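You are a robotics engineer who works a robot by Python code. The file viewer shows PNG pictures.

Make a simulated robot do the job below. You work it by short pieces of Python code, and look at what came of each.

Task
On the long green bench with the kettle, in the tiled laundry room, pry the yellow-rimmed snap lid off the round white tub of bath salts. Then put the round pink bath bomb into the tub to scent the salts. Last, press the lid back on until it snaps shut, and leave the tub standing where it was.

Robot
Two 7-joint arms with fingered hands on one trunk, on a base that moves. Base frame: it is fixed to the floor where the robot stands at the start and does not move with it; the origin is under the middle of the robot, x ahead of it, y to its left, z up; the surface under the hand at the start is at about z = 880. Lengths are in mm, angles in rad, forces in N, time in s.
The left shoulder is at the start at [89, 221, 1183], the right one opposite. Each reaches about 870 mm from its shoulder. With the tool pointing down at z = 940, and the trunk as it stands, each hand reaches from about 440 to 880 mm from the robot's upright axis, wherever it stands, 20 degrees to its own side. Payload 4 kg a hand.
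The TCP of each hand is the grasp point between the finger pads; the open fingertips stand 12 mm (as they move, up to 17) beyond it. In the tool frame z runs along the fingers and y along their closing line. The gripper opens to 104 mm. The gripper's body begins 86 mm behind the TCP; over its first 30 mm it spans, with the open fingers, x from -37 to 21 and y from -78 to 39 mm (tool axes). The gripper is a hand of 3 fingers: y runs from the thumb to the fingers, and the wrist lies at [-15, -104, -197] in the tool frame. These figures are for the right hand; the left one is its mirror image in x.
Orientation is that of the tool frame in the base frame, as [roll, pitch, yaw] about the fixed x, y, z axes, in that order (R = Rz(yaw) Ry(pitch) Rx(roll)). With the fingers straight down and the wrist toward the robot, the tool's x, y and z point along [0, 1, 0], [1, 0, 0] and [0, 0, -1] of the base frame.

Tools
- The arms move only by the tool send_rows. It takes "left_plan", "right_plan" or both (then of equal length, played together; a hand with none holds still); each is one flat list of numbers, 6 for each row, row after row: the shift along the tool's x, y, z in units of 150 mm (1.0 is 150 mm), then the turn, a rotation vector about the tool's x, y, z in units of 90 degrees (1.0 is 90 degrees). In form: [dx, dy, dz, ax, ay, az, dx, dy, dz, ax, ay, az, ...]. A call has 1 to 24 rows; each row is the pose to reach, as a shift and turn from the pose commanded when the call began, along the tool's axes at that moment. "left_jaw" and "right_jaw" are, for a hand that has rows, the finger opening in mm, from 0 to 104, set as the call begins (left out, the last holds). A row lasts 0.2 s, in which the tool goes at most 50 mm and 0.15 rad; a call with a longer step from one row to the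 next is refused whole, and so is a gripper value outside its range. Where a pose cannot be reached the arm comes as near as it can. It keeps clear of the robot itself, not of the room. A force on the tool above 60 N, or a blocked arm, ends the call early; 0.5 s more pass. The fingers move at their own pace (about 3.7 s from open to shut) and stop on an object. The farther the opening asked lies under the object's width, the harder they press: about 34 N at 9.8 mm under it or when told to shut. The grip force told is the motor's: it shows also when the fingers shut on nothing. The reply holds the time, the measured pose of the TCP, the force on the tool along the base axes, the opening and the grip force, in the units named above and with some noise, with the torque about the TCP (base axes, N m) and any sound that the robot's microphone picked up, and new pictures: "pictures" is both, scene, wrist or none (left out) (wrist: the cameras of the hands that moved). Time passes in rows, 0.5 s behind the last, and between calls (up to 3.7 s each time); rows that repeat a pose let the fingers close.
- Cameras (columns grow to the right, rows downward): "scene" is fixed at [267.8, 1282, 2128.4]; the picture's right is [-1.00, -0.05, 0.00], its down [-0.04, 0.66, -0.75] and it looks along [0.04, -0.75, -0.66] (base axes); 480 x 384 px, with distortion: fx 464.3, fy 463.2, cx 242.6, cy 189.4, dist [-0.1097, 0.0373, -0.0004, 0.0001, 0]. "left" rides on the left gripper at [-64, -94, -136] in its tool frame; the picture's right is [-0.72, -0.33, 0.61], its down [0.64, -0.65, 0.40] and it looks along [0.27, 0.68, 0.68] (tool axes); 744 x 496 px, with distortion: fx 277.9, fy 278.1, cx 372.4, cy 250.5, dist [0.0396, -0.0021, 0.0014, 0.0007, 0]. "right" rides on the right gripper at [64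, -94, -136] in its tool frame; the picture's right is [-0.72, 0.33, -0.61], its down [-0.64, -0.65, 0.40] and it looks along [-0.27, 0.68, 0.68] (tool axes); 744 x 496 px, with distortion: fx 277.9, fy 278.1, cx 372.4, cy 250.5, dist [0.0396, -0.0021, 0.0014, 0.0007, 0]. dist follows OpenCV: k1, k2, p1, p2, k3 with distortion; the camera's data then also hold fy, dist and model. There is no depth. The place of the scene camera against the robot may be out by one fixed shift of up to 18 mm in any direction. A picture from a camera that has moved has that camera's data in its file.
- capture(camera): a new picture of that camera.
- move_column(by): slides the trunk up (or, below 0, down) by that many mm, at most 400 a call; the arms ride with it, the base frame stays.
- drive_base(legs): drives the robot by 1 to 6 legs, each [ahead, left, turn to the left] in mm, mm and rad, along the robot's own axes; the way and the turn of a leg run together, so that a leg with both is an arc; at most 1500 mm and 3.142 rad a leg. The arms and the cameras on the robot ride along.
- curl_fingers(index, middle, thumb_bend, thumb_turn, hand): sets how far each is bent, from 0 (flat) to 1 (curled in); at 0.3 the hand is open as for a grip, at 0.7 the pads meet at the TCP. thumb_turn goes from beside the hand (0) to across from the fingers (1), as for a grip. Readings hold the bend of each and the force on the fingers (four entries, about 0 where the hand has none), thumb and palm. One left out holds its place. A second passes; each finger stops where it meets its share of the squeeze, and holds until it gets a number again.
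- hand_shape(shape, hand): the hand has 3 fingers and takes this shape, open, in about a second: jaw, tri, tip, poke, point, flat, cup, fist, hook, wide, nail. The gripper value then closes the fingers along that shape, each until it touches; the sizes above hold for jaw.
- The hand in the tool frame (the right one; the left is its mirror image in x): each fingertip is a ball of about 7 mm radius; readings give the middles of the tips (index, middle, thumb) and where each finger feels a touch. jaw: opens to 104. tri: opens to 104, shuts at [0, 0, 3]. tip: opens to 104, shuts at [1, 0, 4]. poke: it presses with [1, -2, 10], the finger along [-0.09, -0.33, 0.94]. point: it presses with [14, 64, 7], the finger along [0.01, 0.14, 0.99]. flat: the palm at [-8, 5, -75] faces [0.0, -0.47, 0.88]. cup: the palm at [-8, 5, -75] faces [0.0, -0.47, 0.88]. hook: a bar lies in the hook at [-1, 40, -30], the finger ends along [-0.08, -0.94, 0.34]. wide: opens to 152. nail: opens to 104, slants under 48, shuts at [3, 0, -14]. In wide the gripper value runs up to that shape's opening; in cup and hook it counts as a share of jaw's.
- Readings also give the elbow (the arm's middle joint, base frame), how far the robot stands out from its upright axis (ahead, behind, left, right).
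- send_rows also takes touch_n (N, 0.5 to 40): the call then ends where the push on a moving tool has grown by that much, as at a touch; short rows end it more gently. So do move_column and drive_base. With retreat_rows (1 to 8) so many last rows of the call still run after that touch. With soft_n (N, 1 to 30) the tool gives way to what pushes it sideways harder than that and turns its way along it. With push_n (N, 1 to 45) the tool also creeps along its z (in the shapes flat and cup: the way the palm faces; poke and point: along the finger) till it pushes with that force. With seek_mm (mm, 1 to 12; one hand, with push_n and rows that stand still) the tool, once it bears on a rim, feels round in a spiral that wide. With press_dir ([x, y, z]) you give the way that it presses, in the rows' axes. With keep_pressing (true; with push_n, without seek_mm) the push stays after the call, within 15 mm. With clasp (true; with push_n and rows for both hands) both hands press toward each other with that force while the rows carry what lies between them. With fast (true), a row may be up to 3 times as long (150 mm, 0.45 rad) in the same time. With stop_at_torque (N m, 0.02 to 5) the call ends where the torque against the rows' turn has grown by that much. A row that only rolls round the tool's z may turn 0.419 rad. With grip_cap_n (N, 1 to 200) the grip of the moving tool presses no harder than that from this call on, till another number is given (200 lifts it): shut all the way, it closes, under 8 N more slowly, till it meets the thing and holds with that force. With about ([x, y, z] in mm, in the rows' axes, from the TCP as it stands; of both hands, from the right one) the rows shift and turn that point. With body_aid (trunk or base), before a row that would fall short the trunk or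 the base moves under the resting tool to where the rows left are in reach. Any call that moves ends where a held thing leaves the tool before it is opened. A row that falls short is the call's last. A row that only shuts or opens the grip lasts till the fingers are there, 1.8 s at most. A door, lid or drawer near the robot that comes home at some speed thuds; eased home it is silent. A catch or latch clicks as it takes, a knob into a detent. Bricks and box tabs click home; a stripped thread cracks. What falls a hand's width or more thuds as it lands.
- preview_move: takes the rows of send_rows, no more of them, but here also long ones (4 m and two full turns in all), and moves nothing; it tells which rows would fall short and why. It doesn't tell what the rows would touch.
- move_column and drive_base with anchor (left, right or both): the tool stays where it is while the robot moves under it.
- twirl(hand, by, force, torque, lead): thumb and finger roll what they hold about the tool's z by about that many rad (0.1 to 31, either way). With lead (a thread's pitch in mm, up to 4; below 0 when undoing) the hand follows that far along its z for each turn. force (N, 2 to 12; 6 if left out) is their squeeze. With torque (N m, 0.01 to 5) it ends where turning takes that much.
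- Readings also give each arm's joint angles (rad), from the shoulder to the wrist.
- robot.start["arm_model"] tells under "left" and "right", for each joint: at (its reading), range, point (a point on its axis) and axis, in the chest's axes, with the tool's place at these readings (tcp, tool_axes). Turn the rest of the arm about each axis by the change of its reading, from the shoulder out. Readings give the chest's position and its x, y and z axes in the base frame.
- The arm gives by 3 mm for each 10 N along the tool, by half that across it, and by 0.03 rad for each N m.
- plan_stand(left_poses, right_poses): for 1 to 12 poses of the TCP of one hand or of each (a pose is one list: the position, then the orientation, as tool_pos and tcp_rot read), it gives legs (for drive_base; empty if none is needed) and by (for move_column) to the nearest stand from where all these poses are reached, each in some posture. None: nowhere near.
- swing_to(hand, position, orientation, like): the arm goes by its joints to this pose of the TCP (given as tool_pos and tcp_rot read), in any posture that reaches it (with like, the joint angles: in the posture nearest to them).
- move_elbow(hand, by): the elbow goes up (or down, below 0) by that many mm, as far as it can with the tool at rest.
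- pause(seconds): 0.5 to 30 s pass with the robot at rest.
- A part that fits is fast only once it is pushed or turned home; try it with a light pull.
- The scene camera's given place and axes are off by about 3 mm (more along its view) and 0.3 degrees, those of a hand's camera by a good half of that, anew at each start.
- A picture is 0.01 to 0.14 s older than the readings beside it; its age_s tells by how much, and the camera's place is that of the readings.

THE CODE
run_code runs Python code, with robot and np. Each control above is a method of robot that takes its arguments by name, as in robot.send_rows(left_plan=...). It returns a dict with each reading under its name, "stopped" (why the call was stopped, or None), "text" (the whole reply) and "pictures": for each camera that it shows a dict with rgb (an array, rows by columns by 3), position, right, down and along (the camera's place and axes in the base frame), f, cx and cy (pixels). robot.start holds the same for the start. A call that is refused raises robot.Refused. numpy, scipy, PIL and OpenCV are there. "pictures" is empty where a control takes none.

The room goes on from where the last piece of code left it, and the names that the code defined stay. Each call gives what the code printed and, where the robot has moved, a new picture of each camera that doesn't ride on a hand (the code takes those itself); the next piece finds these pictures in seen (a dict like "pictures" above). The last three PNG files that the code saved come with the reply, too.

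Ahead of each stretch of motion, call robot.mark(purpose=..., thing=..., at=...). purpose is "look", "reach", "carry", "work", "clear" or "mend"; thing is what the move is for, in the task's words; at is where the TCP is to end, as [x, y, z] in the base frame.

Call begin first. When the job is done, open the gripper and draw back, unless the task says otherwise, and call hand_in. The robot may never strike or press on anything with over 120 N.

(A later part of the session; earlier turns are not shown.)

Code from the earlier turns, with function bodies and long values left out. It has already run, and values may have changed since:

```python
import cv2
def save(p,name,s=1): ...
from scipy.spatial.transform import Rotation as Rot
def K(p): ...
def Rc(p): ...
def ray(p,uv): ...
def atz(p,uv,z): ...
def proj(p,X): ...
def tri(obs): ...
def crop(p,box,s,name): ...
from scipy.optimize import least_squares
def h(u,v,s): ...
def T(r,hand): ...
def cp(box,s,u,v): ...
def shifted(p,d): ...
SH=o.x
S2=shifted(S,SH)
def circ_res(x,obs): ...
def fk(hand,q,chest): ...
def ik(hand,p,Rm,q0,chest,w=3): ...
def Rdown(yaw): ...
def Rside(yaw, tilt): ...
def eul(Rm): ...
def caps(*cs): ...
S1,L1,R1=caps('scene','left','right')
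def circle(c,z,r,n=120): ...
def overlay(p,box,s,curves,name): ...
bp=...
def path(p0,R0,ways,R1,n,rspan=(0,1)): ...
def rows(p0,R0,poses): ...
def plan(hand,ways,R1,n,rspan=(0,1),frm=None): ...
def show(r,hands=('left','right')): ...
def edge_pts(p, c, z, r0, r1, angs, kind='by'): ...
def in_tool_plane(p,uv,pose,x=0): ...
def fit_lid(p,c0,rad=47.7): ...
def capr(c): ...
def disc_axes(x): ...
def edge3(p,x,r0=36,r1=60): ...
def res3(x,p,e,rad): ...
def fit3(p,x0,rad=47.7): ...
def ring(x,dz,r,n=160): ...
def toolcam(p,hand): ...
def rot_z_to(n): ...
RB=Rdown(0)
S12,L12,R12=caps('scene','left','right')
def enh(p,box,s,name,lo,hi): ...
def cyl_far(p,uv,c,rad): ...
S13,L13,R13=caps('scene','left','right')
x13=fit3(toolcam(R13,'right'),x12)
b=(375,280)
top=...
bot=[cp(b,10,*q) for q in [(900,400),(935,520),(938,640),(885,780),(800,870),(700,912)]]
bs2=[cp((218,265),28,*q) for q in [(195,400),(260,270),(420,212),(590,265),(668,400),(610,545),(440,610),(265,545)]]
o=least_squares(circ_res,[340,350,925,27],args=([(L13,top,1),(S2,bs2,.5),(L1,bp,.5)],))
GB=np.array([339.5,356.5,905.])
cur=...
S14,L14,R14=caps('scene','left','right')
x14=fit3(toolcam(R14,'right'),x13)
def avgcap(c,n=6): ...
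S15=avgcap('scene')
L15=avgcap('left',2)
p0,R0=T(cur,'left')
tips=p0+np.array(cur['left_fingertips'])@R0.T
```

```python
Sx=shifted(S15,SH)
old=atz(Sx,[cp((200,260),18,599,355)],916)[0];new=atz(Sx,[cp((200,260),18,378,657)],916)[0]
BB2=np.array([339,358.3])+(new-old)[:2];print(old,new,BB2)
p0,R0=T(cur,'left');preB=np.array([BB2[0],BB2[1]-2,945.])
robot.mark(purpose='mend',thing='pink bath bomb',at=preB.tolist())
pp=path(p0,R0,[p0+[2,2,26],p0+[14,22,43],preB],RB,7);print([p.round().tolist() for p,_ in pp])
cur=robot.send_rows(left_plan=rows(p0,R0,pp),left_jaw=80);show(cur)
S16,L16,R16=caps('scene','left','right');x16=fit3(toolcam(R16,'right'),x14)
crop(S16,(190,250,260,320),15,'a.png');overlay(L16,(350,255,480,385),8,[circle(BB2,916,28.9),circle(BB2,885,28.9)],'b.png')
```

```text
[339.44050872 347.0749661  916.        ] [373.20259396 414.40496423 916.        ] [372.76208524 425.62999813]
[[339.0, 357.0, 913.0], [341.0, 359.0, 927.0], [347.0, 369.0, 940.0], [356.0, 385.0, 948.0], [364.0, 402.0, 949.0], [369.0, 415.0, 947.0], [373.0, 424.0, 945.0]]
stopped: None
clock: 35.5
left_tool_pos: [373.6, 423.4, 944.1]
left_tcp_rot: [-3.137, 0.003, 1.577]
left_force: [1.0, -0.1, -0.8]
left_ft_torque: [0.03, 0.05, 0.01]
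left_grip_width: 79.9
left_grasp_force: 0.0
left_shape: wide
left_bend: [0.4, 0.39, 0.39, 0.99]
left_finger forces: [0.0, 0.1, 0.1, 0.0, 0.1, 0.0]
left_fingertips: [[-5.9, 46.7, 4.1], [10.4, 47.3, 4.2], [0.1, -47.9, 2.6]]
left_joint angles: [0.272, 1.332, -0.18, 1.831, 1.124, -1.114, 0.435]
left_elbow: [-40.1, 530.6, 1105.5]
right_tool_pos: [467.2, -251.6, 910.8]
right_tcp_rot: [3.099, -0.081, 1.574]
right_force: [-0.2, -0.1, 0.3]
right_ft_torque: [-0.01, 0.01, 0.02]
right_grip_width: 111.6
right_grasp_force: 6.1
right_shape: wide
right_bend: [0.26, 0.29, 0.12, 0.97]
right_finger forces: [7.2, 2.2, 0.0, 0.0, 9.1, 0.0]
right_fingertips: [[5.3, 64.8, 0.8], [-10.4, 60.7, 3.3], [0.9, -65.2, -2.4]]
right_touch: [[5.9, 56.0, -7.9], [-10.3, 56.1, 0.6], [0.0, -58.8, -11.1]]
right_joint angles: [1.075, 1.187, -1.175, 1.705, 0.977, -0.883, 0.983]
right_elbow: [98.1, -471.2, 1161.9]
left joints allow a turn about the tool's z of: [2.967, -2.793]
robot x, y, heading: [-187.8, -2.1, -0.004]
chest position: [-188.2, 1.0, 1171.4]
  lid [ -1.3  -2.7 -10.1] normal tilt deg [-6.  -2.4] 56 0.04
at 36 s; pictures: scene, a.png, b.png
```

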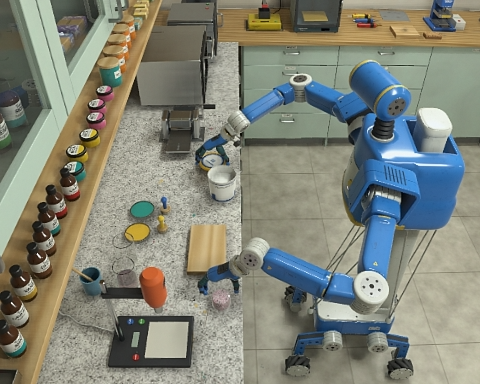

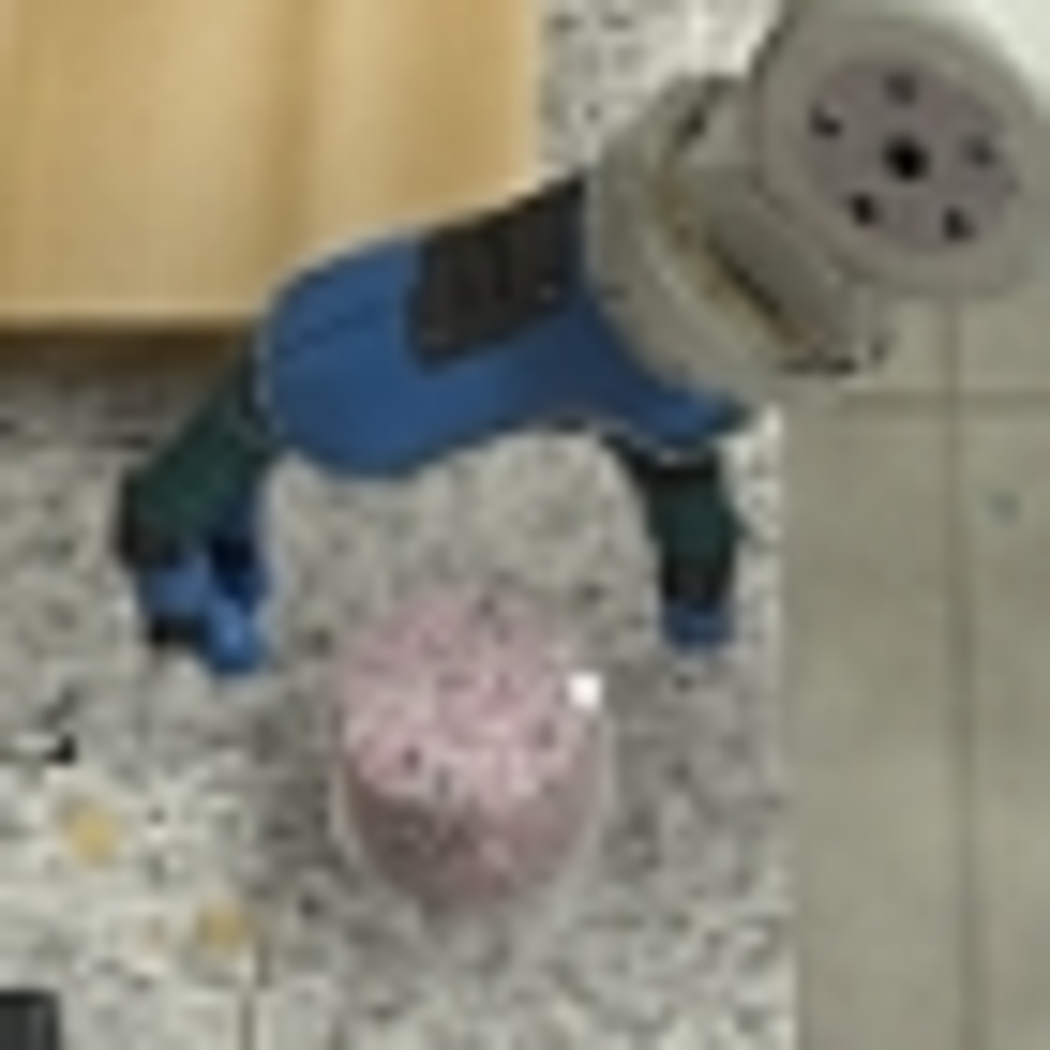

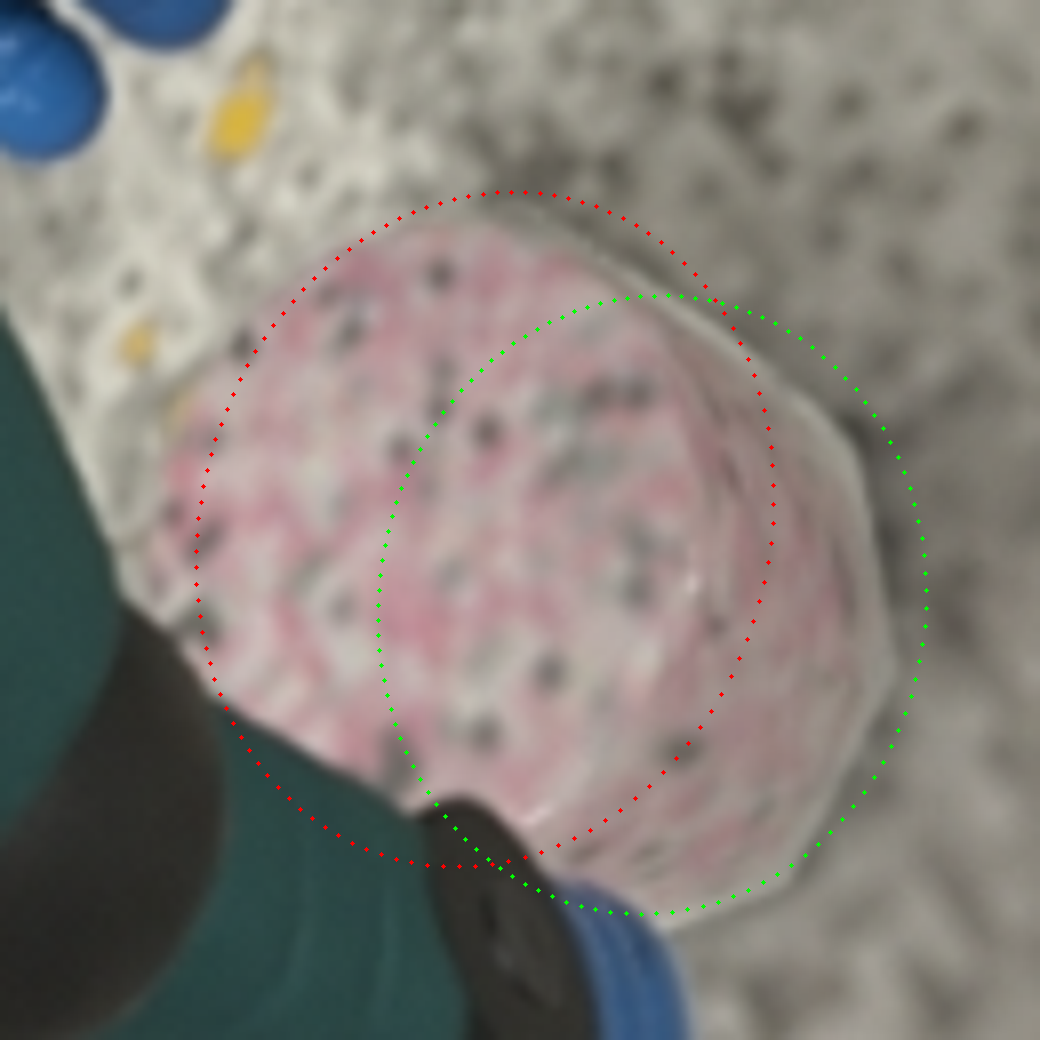

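```python
b=(350,255)
top=[cp(b,8,*q) for q in [(145,575),(165,455),(235,340),(335,262),(450,228),(570,255),(665,335),(712,450),(712,580),(668,710),(580,815)]]
bot=[cp(b,8,*q) for q in [(820,490),(850,600),(845,720),(790,840),(690,905)]]
Lt=toolcam(L16,'left')
for cam,zb,x0 in [(L16,885,[372,428,916,28]),(Lt,944.5-885,[3,0,28,28])]:
    f=lambda x:np.r_[circ_res(x,[(cam,top,1)]),circ_res(np.r_[x[:2],zb,x[3]],[(cam,bot,1)])]
    o=least_squares(f,x0);print(o.x.round(1),o.fun.std())
bt=o.x
print(proj(Lt,[[-6.1,30.1,4.4],[11.2,29.9,4.5]]),cp((240,220),6,832,298),cp((240,220),6,728,378))
```

```text
[374.9 433.  913.4  29.7] 0.5759918148375582
[ 8.2  2.3 31.6 29.7] 0.5934657292221751
[[378.35860468 268.88471349]
 [361.1352268  284.13955557]] (378.25, 269.25) (360.9166666666667, 282.5833333333333)
at 36 s; pictures: none, as the robot has not moved
```

```python
def worldcam(p,hand,pose):
    q=toolcam(p,hand);p0,R0=pose;q['position']=p0+R0@q['position']
    for k in ['right','down','along']: q[k]=R0@q[k]
    return q
def pose_of(p,e): return np.array(p,float),Rot.from_euler('xyz',e).as_matrix()
W13=worldcam(L13,'left',pose_of([335.8,350.4,968.7],[3.14,.004,1.567]));W15=worldcam(L15,'left',pose_of([339.1,357.8,903.4],[-3.14,-.006,1.576]));W16=worldcam(L16,'left',T(cur,'left'))
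for a,b_ in [(L13,W13),(L15,W15),(L16,W16)]: print((a['position']-b_['position']).round(1),np.degrees(Rot.from_matrix(Rc(a)@Rc(b_).T).as_rotvec()).round(2))
f13=[cp((375,280),10,*q) for q in [(468,168),(518,358),(586,645),(507,710),(357,228),(416,372)]]
f16=[cp((350,255),8,*q) for q in [(440,273),(487,431),(549,671),(483,735),(348,332),(402,449)]]
for A,B in [(L13,L16),(W13,W16)]:
    print((atz(B,f16,915)-atz(A,f13,915)).mean(0).round(1))
sift=cv2.SIFT_create(4000,contrastThreshold=0.02)
def bench(A,B):
    # warp both to the bench plane, match, triangulate
    gx,gy=np.meshgrid(np.arange(320,520,.5),np.arange(320,520,.5));G=np.c_[gx.ravel(),gy.ravel(),np.full(gx.size,884.)]
    ims=[]
    for p in (A,B):
        uv=proj(p,G).reshape(*gx.shape,2).astype(np.float32);ims.append(cv2.remap(cv2.cvtColor(p['rgb'],cv2.COLOR_RGB2GRAY),uv[...,0],uv[...,1],cv2.INTER_CUBIC))
    (k1,d1),(k2,d2)=[sift.detectAndCompute(i,None) for i in ims]
    D=[(np.array(k2[m.trainIdx].pt)-k1[m.queryIdx].pt)*.5 for m,n in cv2.BFMatcher().knnMatch(d1,d2,k=2) if m.distance<.7*n.distance]
    D=np.array([d for d in D if np.linalg.norm(d)<15]);return len(D),np.median(D,0).round(1)
print(bench(L13,L16),bench(W13,W16),bench(L15,L16),bench(W15,W16),bench(W13,W15))
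for zt in [913,916,919]:
    o=least_squares(lambda x:circ_res(np.r_[x[:2],zt,x[2]],[(W16,top,1)]),[372,428,28]);print(zt,o.x.round(1))
top13=[cp((375,280),10,*q) for q in [(110,520),(130,370),(200,235),(300,155),(450,115),(600,145),(710,235),(770,370),(775,520),(725,670),(630,785),(530,850),(125,640)]]
for zt in [913,916,919]:
    o=least_squares(lambda x:circ_res(np.r_[x[:2],zt,x[2]],[(W13,top13,1)]),[340,358,28]);print(zt,o.x.round(1))
```

```text
[-0.3  0.5  1.4] [0.08 0.17 0.15]
[-1.4 -0.8  1.2] [-0.01  0.03  0.17]
[-1.4  1.6  1.4] [-0.09 -0.09  0.01]
[35.8 73.6  0. ]
[35.7 73.1  0. ]
(81, array([0.7, 6.1])) (90, array([0.2, 6.5])) (38, array([1.1, 5.4])) (51, array([0.7, 4.4])) (87, array([0. , 2.2]))
913 [375.6 431.1  29.5]
916 [373.9 429.8  28.9]
919 [372.2 428.5  28.4]
913 [341.1 357.9  29.2]
916 [339.5 356.8  28.7]
919 [337.9 355.7  28.3]
at 36 s; pictures: none, as the robot has not moved
```

```python
p0,R0=T(cur,'left');GB=p0+[0.5,4.5,-40]
robot.mark(purpose='reach',thing='pink bath bomb',at=GB.tolist())
cur=robot.send_rows(left_plan=plan('left',[GB],None,4),left_jaw=76);show(cur,('left',))
S17,L17=caps('scene','left')
crop(S17,(190,250,260,320),15,'a.png');overlay(toolcam(L17,'left'),(320,230,470,380),7,[circle([2,0],-12,28.9),circle([2,0],19,28.9)],'b.png')
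```

```text
stopped: None
clock: 36.7
left_tool_pos: [373.6, 428.8, 906.1]
left_tcp_rot: [-3.14, 0.001, 1.569]
left_force: [-0.8, -0.7, -0.5]
left_ft_torque: [0.04, 0.01, -0.02]
left_grip_width: 76.4
left_grasp_force: 0.1
left_shape: wide
left_bend: [0.41, 0.41, 0.41, 0.99]
left_finger forces: [0.0, 0.0, 0.1, 0.1, 0.0, 0.1]
left_fingertips: [[-6.7, 45.5, 4.5], [10.8, 44.8, 4.4], [0.4, -46.0, 3.1]]
left_joint angles: [0.236, 1.286, -0.215, 1.794, 1.073, -1.045, 0.403]
left_elbow: [-42.4, 525.4, 1087.2]
left joints allow a turn about the tool's z of: [2.967, -2.793]
robot x, y, heading: [-187.8, -2.1, -0.004]
chest position: [-188.2, 1.0, 1171.4]
at 37 s; pictures: scene, a.png, b.png
```

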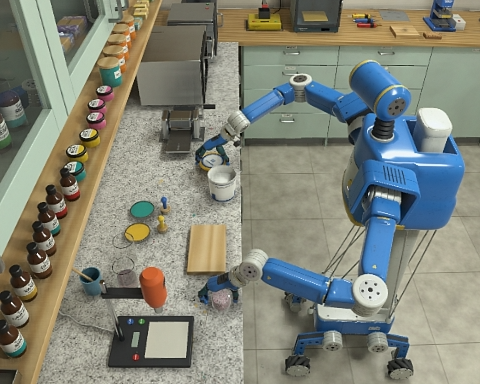

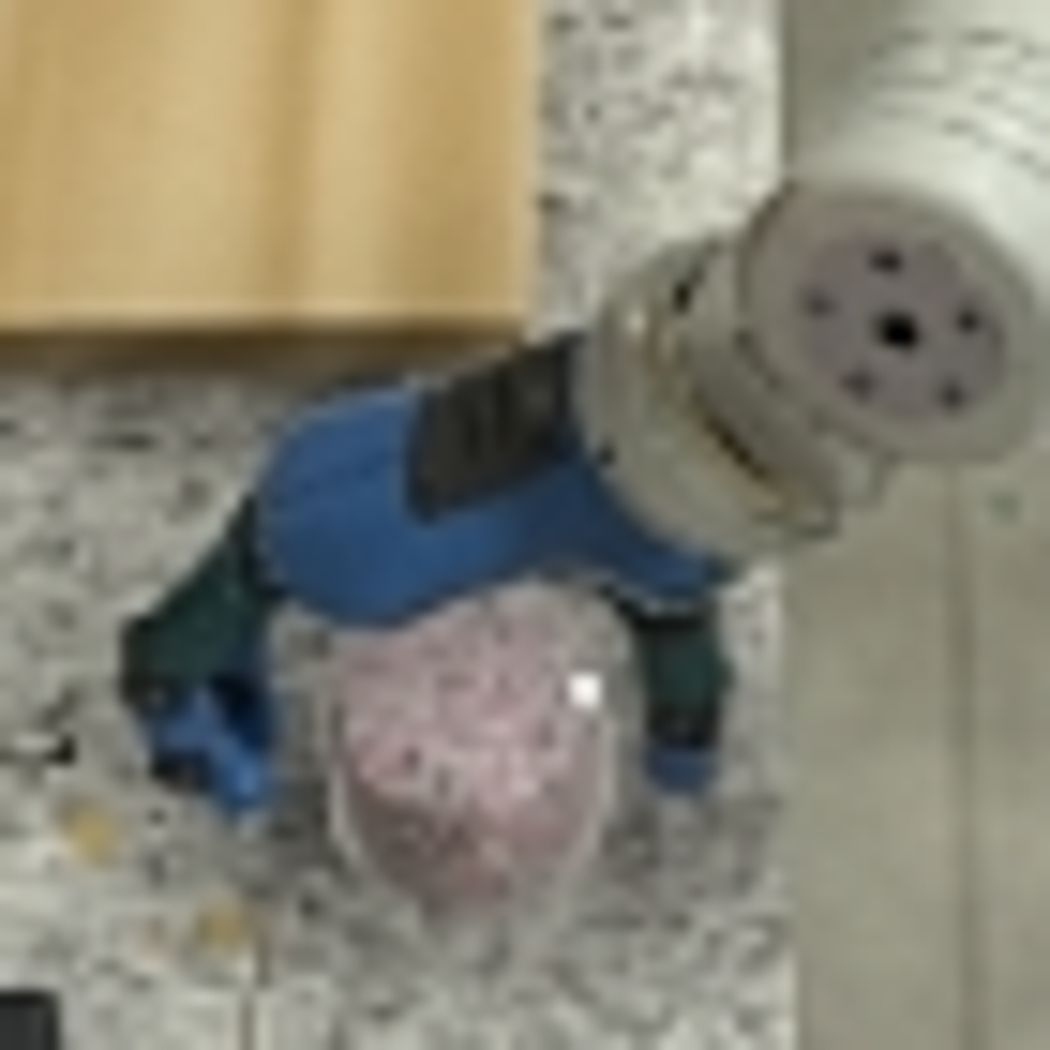

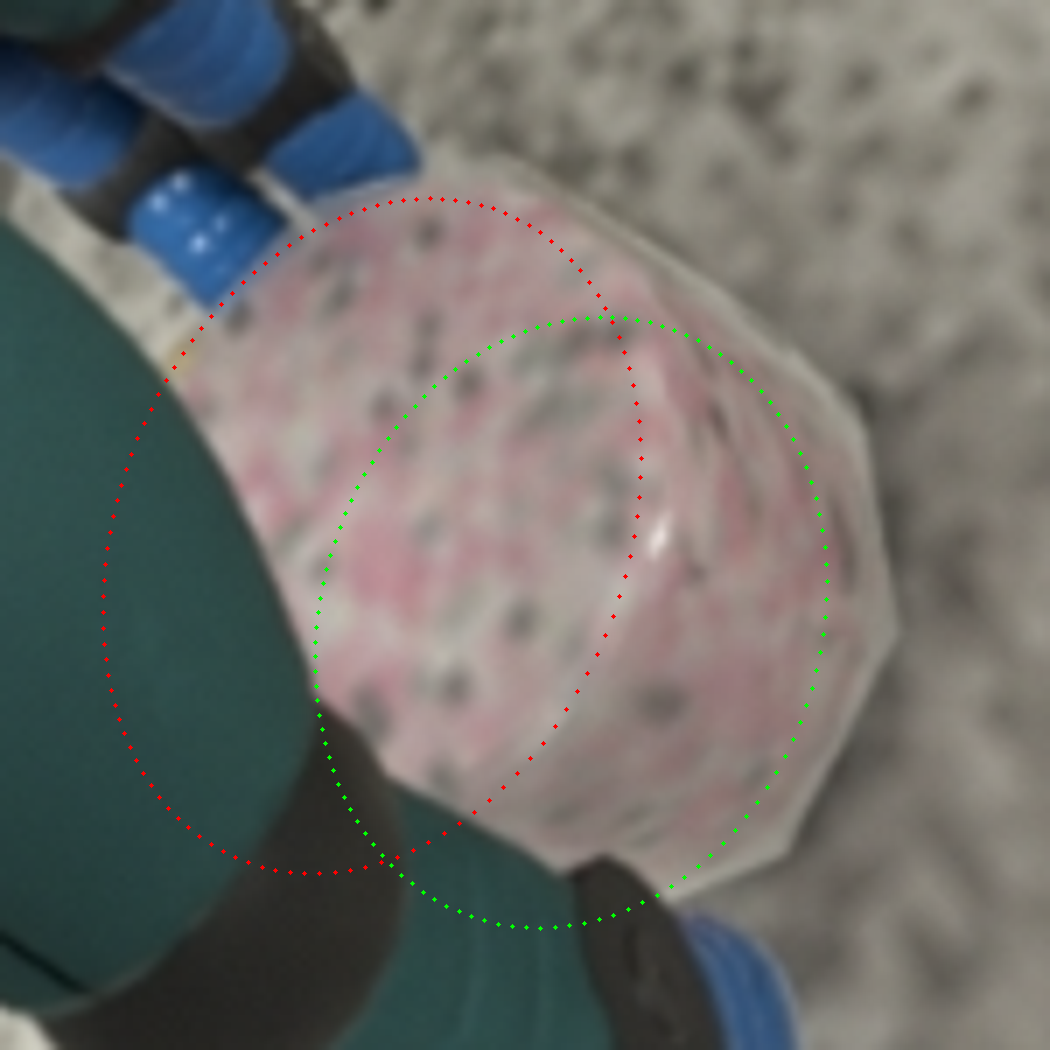

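```python
f17=[cp((320,230),7,*q) for q in [(429,231),(468,383),(519,621),(453,687),(338,294),(384,408)]]
c16=np.array([6.4,0.3]);c17=c16+(atz(toolcam(L17,'left'),f17,-10.5)-atz(toolcam(L16,'left'),f16,28.5)).mean(0)[:2];print(c17)
d=np.array([np.clip(c17[0]-1.5,-4.5,0),np.clip(c17[1],-2,2),2.])
robot.mark(purpose='reach',thing='pink bath bomb',at=(T(cur,'left')[0]+RB@d).tolist())
cur=robot.send_rows(left_plan=[float(x) for s in [.6,1,1,1,1,1,1,1] for x in list(d*s/150)+[0,0,0]],left_jaw=48,grip_cap_n=6);show(cur,('left',))
S18,L18=caps('scene','left')
crop(S18,(190,250,260,320),15,'a.png');overlay(toolcam(L18,'left'),(320,230,470,380),7,[circle([1.5,0],-12,28.9),circle([1.5,0],19,28.9)],'b.png')
```

```text
[-1.28368495 -0.36619977]
stopped: None
clock: 38.8
left_tool_pos: [373.6, 425.4, 905.7]
left_tcp_rot: [-3.141, 0.001, 1.569]
left_force: [0.7, 0.2, 1.0]
left_mean force: [0.03, -0.19, 0.23]
left_ft_torque: [0.0, 0.02, 0.03]
left_grip_width: 49.2
left_grasp_force: 4.2
left_shape: wide
left_bend: [0.51, 0.51, 0.52, 1.0]
left_finger forces: [2.7, 1.2, 0.0, 0.1, 3.9, 0.0]
left_fingertips: [[-6.2, 32.2, 4.1], [10.9, 31.2, 3.6], [0.6, -32.2, 2.8]]
left_touch: [[-5.8, 27.1, 3.5], [9.3, 26.3, 3.8], [-1.0, -26.8, 3.0]]
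left_joint angles: [0.234, 1.285, -0.215, 1.801, 1.066, -1.045, 0.412]
left_elbow: [-42.4, 525.4, 1087.2]
left joints allow a turn about the tool's z of: [2.967, -2.793]
robot x, y, heading: [-187.8, -2.1, -0.004]
chest position: [-188.2, 0.9, 1171.4]
at 39 s; pictures: scene, a.png, b.png
```

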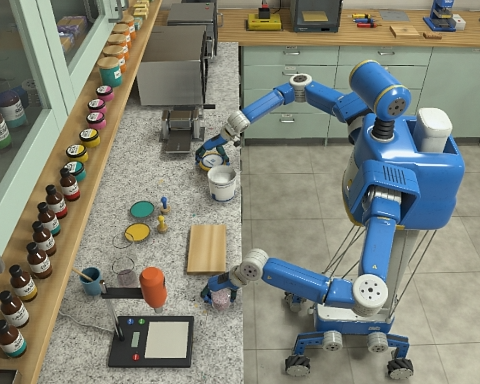

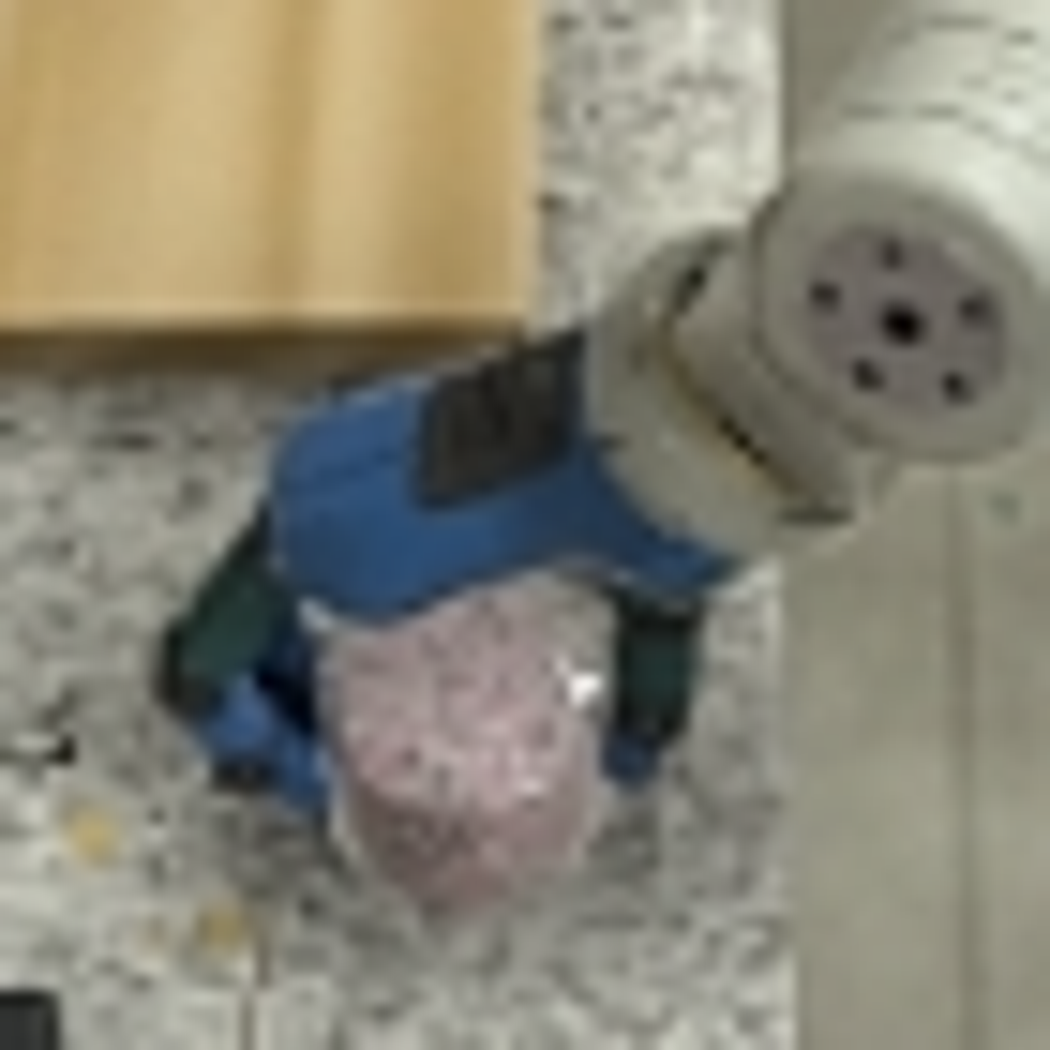

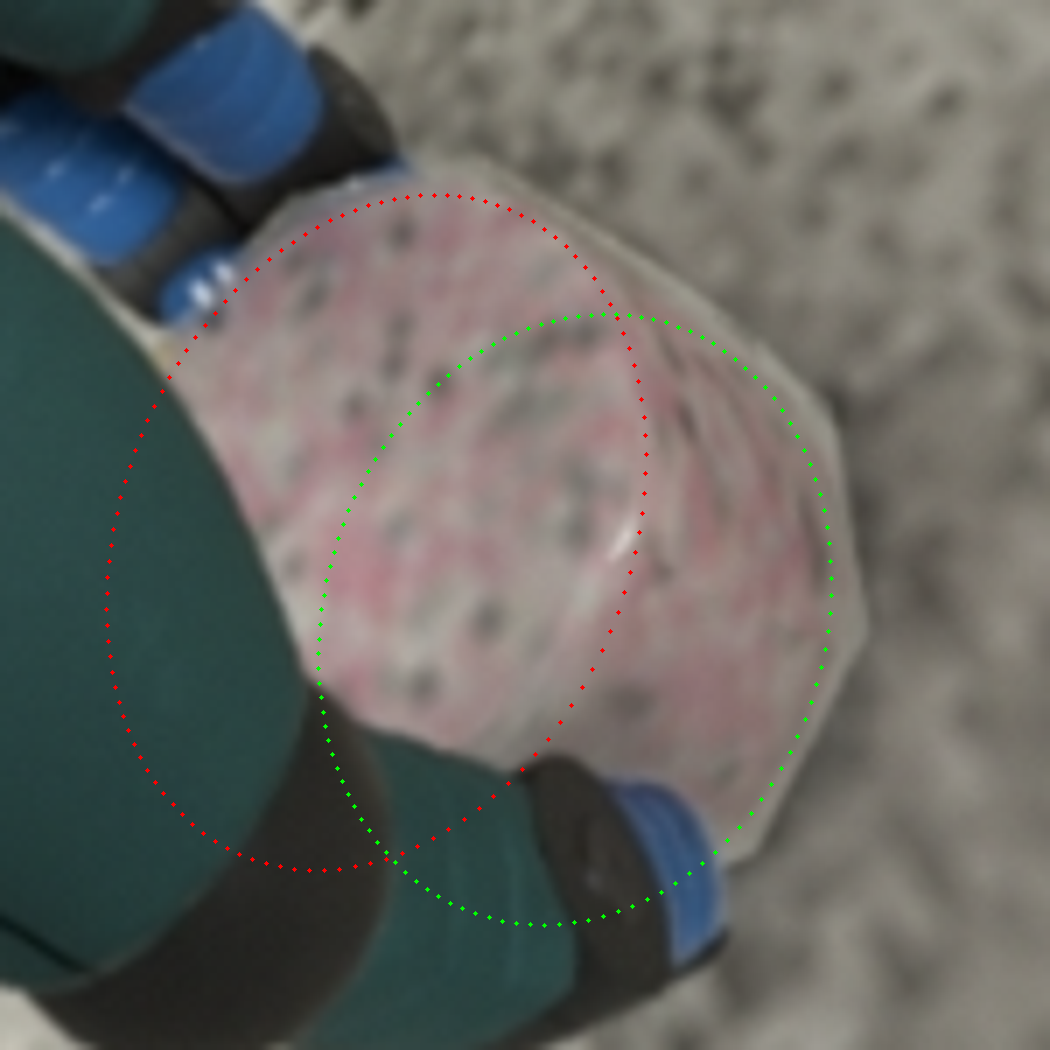

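```python
b=(420,225)
rim12=[cp(b,7,*q) for q in [(140,150),(180,103),(300,135),(450,222),(600,335),(750,470),(880,620),(970,750),(1003,850),(950,888),(850,860),(700,780),(550,665),(400,530),(280,390),(180,255)]]
o=least_squares(lambda x:circ_res(np.r_[x,53.7],[(L12,rim12,1)]),[408,-90,990],loss='soft_l1');print(o.x,o.fun.std())
CT=np.array([407.,-90.5]);RD=Rdown(-25)
over=np.r_[CT,1024.]-RD@[6,4,0]
p0,R0=T(cur,'left')
pp=path(p0,R0,[p0+[4,-8,34],[410,330,968],[425,150,998],[412,10,1025],over],RD,18,(0.15,1))
print([p.round().tolist() for p,_ in pp]);lp=rows(p0,R0,pp)
a=np.array([0]*6+lp).reshape(-1,6);print(np.linalg.norm(np.diff(a[:,:3],axis=0),axis=1).max()*150)
pv=robot.preview_move(left_plan=lp)['text'];print(pv)
if 'every row is in reach' in pv:
    robot.mark(purpose='carry',thing='pink bath bomb',at=over.tolist())
    cur=robot.send_rows(left_plan=[float(x) for s in [0,2,8,18] for x in [0,0,-s/150,0,0,0]],left_jaw=43,grip_cap_n=7.5);show(cur,('left',))
    L19,=caps('left');overlay(toolcam(L19,'left'),(320,230,470,380),7,[circle([1.5,0],-12,28.9),circle([1.5,0],19,28.9)],'b.png')
```

```text
[409.44428299 -90.98395643 989.23958308] 0.5879375685980168
[[375.0, 423.0, 921.0], [377.0, 418.0, 939.0], [384.0, 403.0, 955.0], [395.0, 376.0, 964.0], [407.0, 339.0, 967.0], [418.0, 300.0, 971.0], [424.0, 260.0, 976.0], [427.0, 221.0, 982.0], [427.0, 182.0, 991.0], [425.0, 143.0, 1000.0], [421.0, 104.0, 1009.0], [418.0, 65.0, 1017.0], [414.0, 29.0, 1023.0], [410.0, -5.0, 1026.0], [407.0, -35.0, 1026.0], [405.0, -60.0, 1026.0], [402.0, -80.0, 1025.0], [401.0, -94.0, 1024.0]]
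40.96818620827126
every row is in reach
left fingertips at the last pose, as now bent (base frame): [[428.0, -112.0, 1020.0], [434.0, -96.0, 1020.0], [372.0, -79.0, 1021.0]]
stopped: None
clock: 40.2
left_tool_pos: [372.8, 425.8, 921.5]
left_tcp_rot: [-3.14, 0.001, 1.569]
left_force: [0.3, 0.7, -0.9]
left_ft_torque: [-0.04, 0.0, 0.01]
left_grip_width: 48.5
left_grasp_force: 7.7
left_shape: wide
left_bend: [0.51, 0.52, 0.5, 1.0]
left_finger forces: [5.0, 2.5, 0.0, 0.2, 7.1, 0.0]
left_fingertips: [[-6.2, 32.2, 4.1], [10.9, 31.2, 3.6], [0.6, -32.2, 2.8]]
left_touch: [[-5.1, 26.8, 3.3], [9.8, 25.9, 4.2], [-1.5, -27.3, 2.9]]
left_joint angles: [0.243, 1.307, -0.195, 1.819, 1.094, -1.072, 0.417]
left_elbow: [-47.6, 527.7, 1096.4]
left joints allow a turn about the tool's z of: [2.967, -2.793]
robot x, y, heading: [-187.8, -2.1, -0.004]
chest position: [-188.0, 1.0, 1171.4]
at 40 s; pictures: scene, b.png
```

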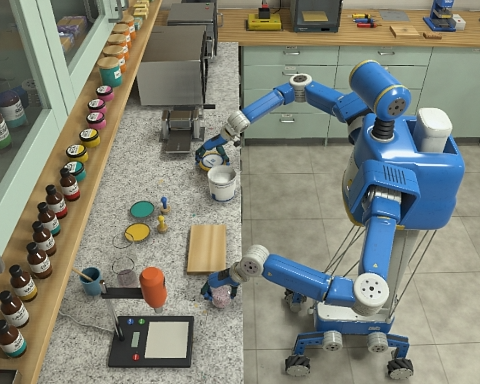

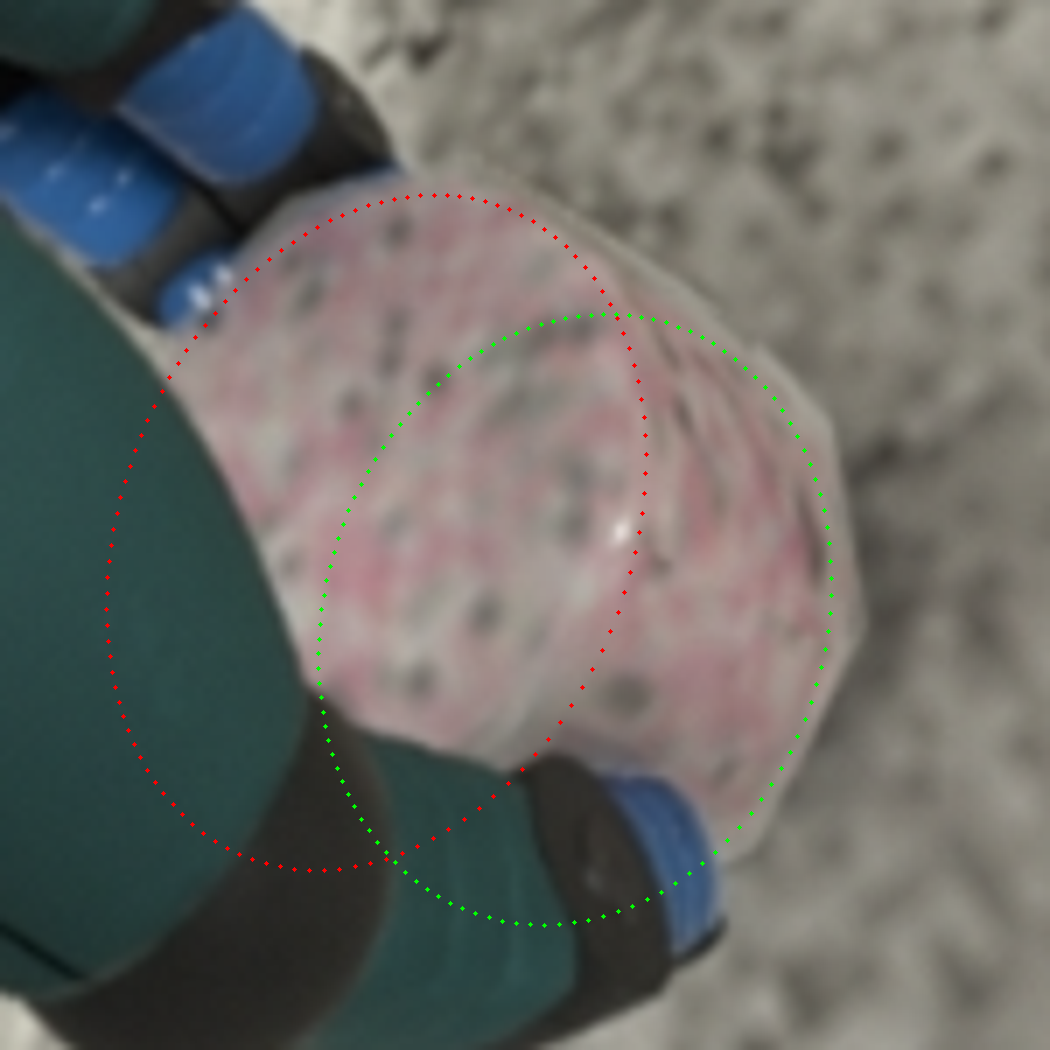

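```python
p0,R0=T(cur,'left');CT=np.array([408.,-91]);over=np.r_[CT,1022.]-RD@[6,4,0]
pp=path(p0,R0,[[398,345,956],[422,160,994],[412,15,1024],over],RD,17,(0.05,1))
print([p.round().tolist() for p,_ in pp])
robot.mark(purpose='carry',thing='pink bath bomb',at=over.tolist())
cur=robot.send_rows(left_plan=rows(p0,R0,pp));show(cur)
S20,L20,R20=caps('scene','left','right');x20=fit3(toolcam(R20,'right'),x16)
crop(S20,(185,120,275,210),12,'a.png');overlay(toolcam(L20,'left'),(290,210,520,440),5,[circle([6,4],34,53.7)],'b.png');save(R20,'right.png',2)
```

```text
[[377.0, 413.0, 928.0], [383.0, 395.0, 936.0], [391.0, 371.0, 946.0], [399.0, 343.0, 957.0], [406.0, 310.0, 966.0], [413.0, 273.0, 974.0], [418.0, 234.0, 981.0], [421.0, 192.0, 988.0], [422.0, 151.0, 996.0], [420.0, 110.0, 1006.0], [417.0, 71.0, 1015.0], [414.0, 33.0, 1022.0], [410.0, -1.0, 1025.0], [407.0, -32.0, 1025.0], [405.0, -59.0, 1024.0], [403.0, -80.0, 1023.0], [402.0, -95.0, 1022.0]]
stopped: None
clock: 44.8
left_tool_pos: [402.8, -94.3, 1024.4]
left_tcp_rot: [-3.142, 0.0, 1.137]
left_force: [0.5, 0.6, -1.0]
left_ft_torque: [0.01, -0.01, -0.03]
left_grip_width: 48.5
left_grasp_force: 7.5
left_shape: wide
left_bend: [0.51, 0.52, 0.51, 1.0]
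left_finger forces: [4.7, 2.5, 0.1, 0.0, 7.0, 0.0]
left_fingertips: [[-6.2, 32.2, 4.1], [10.9, 31.2, 3.6], [0.6, -32.2, 2.8]]
left_touch: [[-5.2, 27.0, 3.9], [9.1, 25.8, 3.6], [-0.8, -27.0, 3.3]]
left_joint angles: [1.237, 0.37, -0.812, 1.616, 0.78, -1.543, 0.789]
left_elbow: [207.8, 242.6, 1100.5]
right_tool_pos: [466.7, -252.4, 911.0]
right_tcp_rot: [3.099, -0.083, 1.574]
right_force: [0.7, 1.0, -0.5]
right_ft_torque: [-0.01, 0.01, -0.01]
right_grip_width: 111.8
right_grasp_force: 6.0
right_shape: wide
right_bend: [0.26, 0.29, 0.12, 0.97]
right_finger forces: [7.5, 2.5, 0.1, 0.0, 9.6, 0.0]
right_fingertips: [[6.9, 64.0, 0.7], [-11.4, 60.3, 3.0], [1.8, -66.4, -2.0]]
right_touch: [[5.9, 55.2, -8.1], [-9.7, 55.6, 0.6], [0.6, -59.1, -10.8]]
right_joint angles: [1.077, 1.189, -1.173, 1.71, 0.981, -0.888, 0.983]
right_elbow: [95.8, -470.2, 1155.5]
left joints allow a turn about the tool's z of: [1.92, -1.92]
robot x, y, heading: [-187.8, -2.1, -0.004]
chest position: [-188.2, -1.3, 1170.3]
  lid [ -0.9  -2.9 -10. ] normal tilt deg [-6.4 -2.4] 45 0.03
at 45 s; pictures: scene, a.png, b.png, right.png
```

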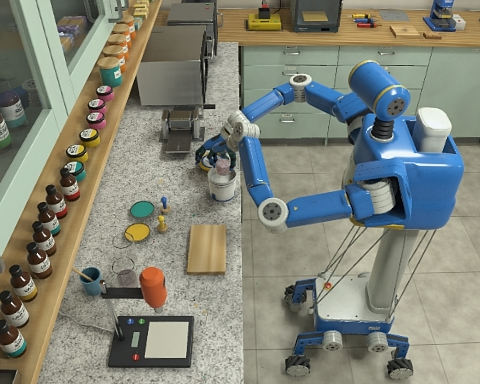

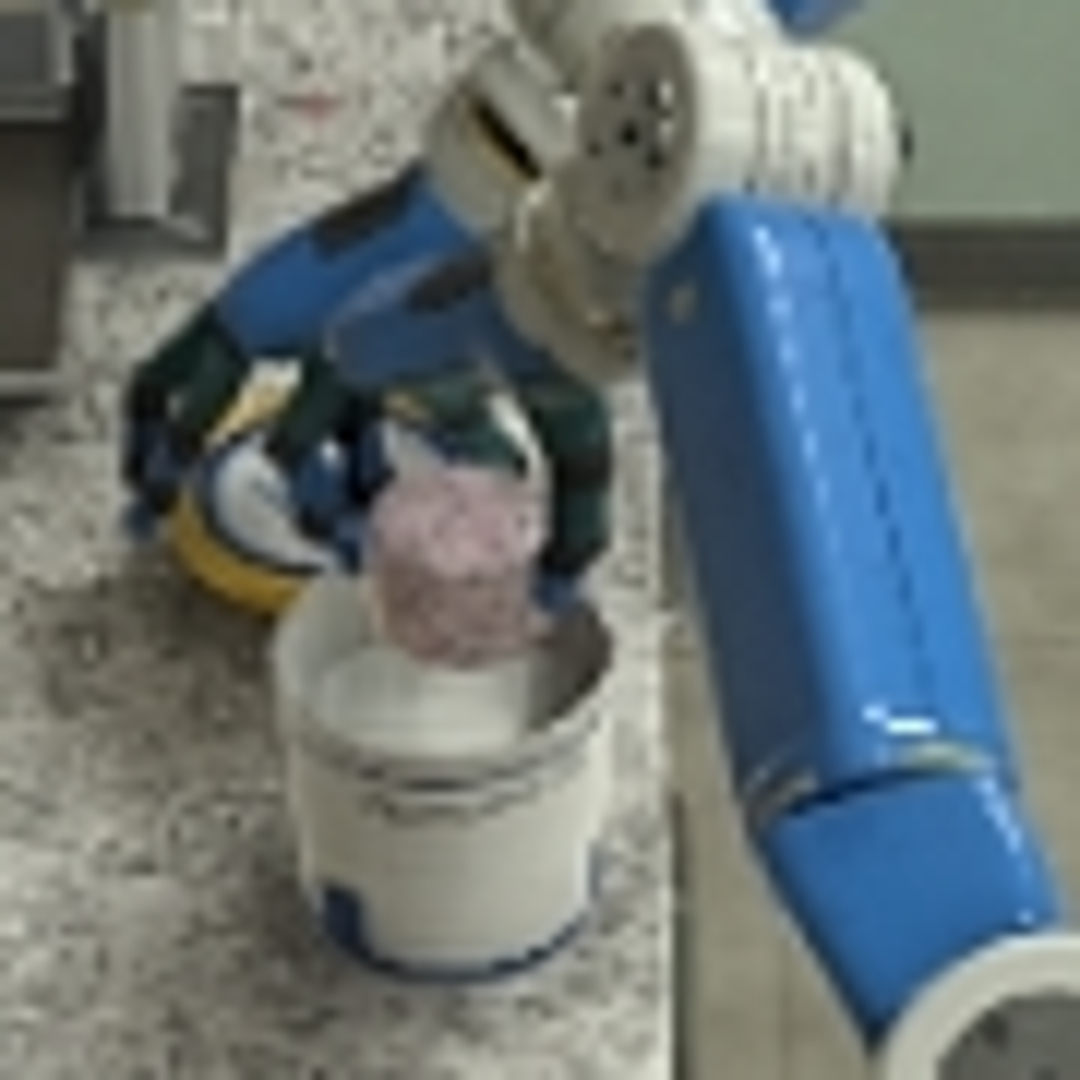

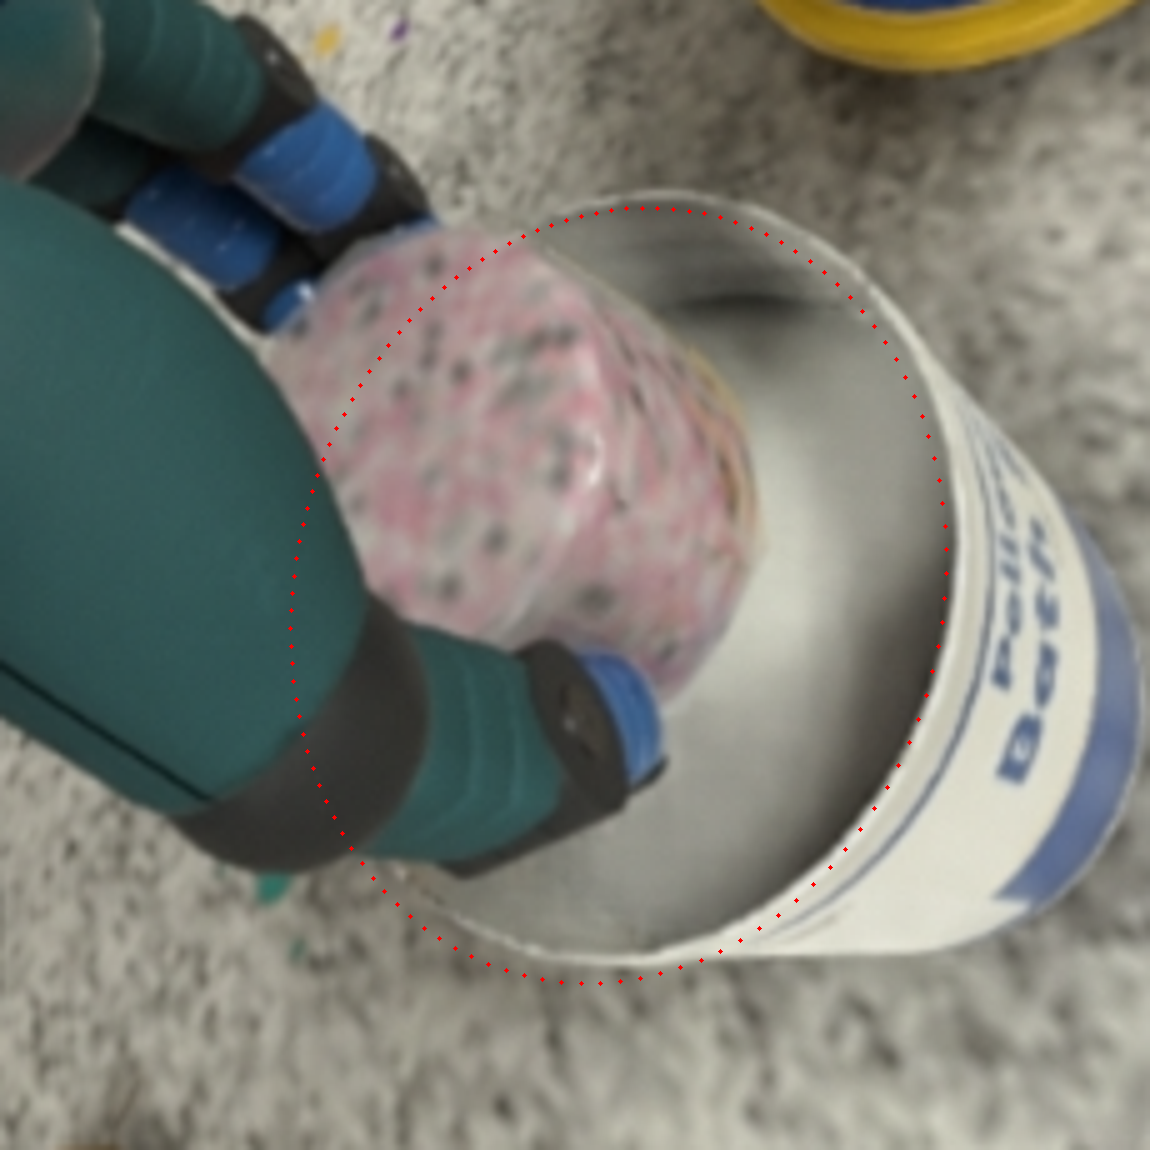

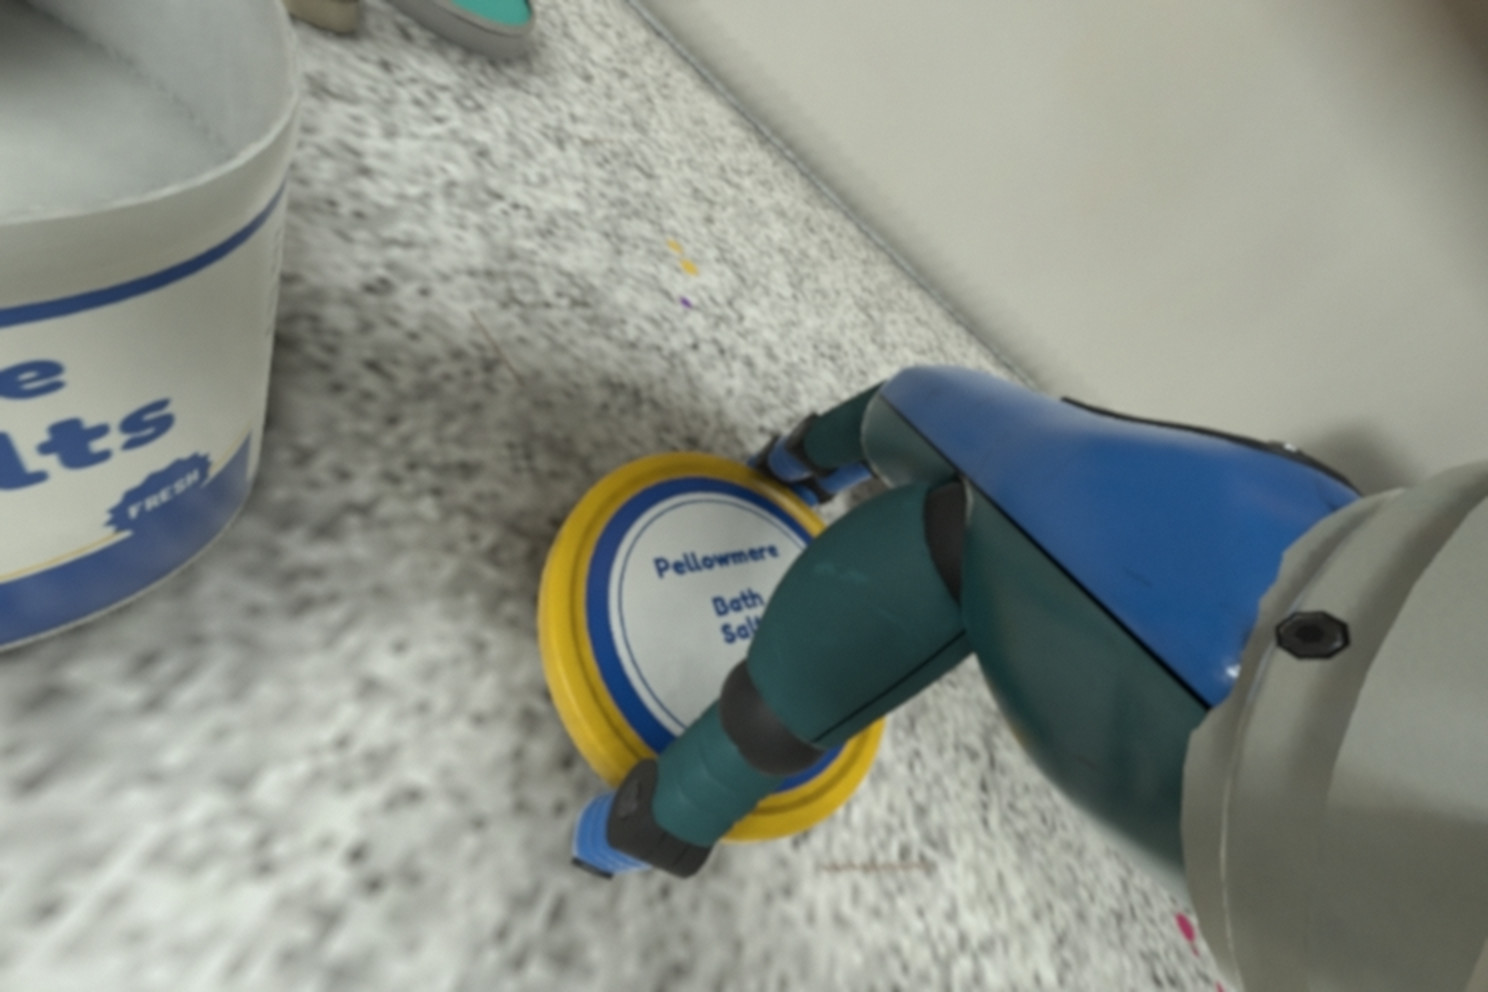

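```python
b=(290,210)
rim20=[cp(b,5,*q) for q in [(560,220),(620,198),(690,196),(770,215),(850,268),(915,355),(952,470),(955,590),(925,720),(860,830),(770,910),(680,950),(600,961),(520,945),(440,905)]]
o=least_squares(lambda x:circ_res(np.r_[x,53.7],[(toolcam(L20,'left'),rim20,1)]),[6,4,35]);print(o.x.round(1),o.fun.std())
o2=least_squares(lambda x:circ_res(np.r_[x[:2],36,x[2]],[(toolcam(L20,'left'),rim20,1)]),[6,4,53]);print(o2.x.round(1),o2.fun.std())
c=(o.x[:2]+o2.x[:2])/2;dxy=c-[6,4];dz=43.
p0,R0=T(cur,'left')
robot.mark(purpose='carry',thing='pink bath bomb',at=(p0+R0@np.r_[dxy,dz]).tolist())
if np.linalg.norm(dxy)<8:
    lp=[float(x) for s,z in [(.5,8),(1,18),(1,28),(1,35),(1,40),(1,dz)] for x in [dxy[0]*s/150,dxy[1]*s/150,z/150,0,0,0]]
    cur=robot.send_rows(left_plan=lp,touch_n=2.5);show(cur,('left',))
    S21,L21,R21=caps('scene','left','right')
    crop(S21,(185,120,275,210),12,'a.png');overlay(toolcam(L21,'left'),(280,190,520,440),5,[circle([6,4],-7,53.7)],'b.png');crop(R21,(0,0,240,240),4,'c.png')
```

```text
[ 3.6  5.7 36.1] 0.29561642584580705
[ 3.5  5.7 53.7] 0.2954120338329807
stopped: None
clock: 47.0
left_tool_pos: [403.0, -96.0, 980.9]
left_tcp_rot: [-3.142, -0.001, 1.137]
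left_force: [-0.4, 0.4, -1.6]
left_ft_torque: [-0.02, 0.03, -0.01]
left_grip_width: 48.5
left_grasp_force: 7.2
left_shape: wide
left_bend: [0.51, 0.52, 0.51, 1.0]
left_finger forces: [4.9, 2.3, 0.0, 0.0, 7.1, 0.0]
left_fingertips: [[-6.6, 30.7, 4.3], [10.9, 31.2, 3.6], [0.6, -32.2, 2.8]]
left_touch: [[-4.2, 25.6, 4.0], [8.9, 25.5, 3.8], [-0.1, -27.2, 3.2]]
left_joint angles: [1.168, 0.36, -0.859, 1.614, 0.719, -1.48, 0.796]
left_elbow: [203.9, 247.5, 1078.9]
left joints allow a turn about the tool's z of: [1.92, -1.92]
robot x, y, heading: [-187.8, -2.1, -0.004]
chest position: [-188.2, -1.4, 1170.3]
at 47 s; pictures: scene, a.png, b.png, c.png
```

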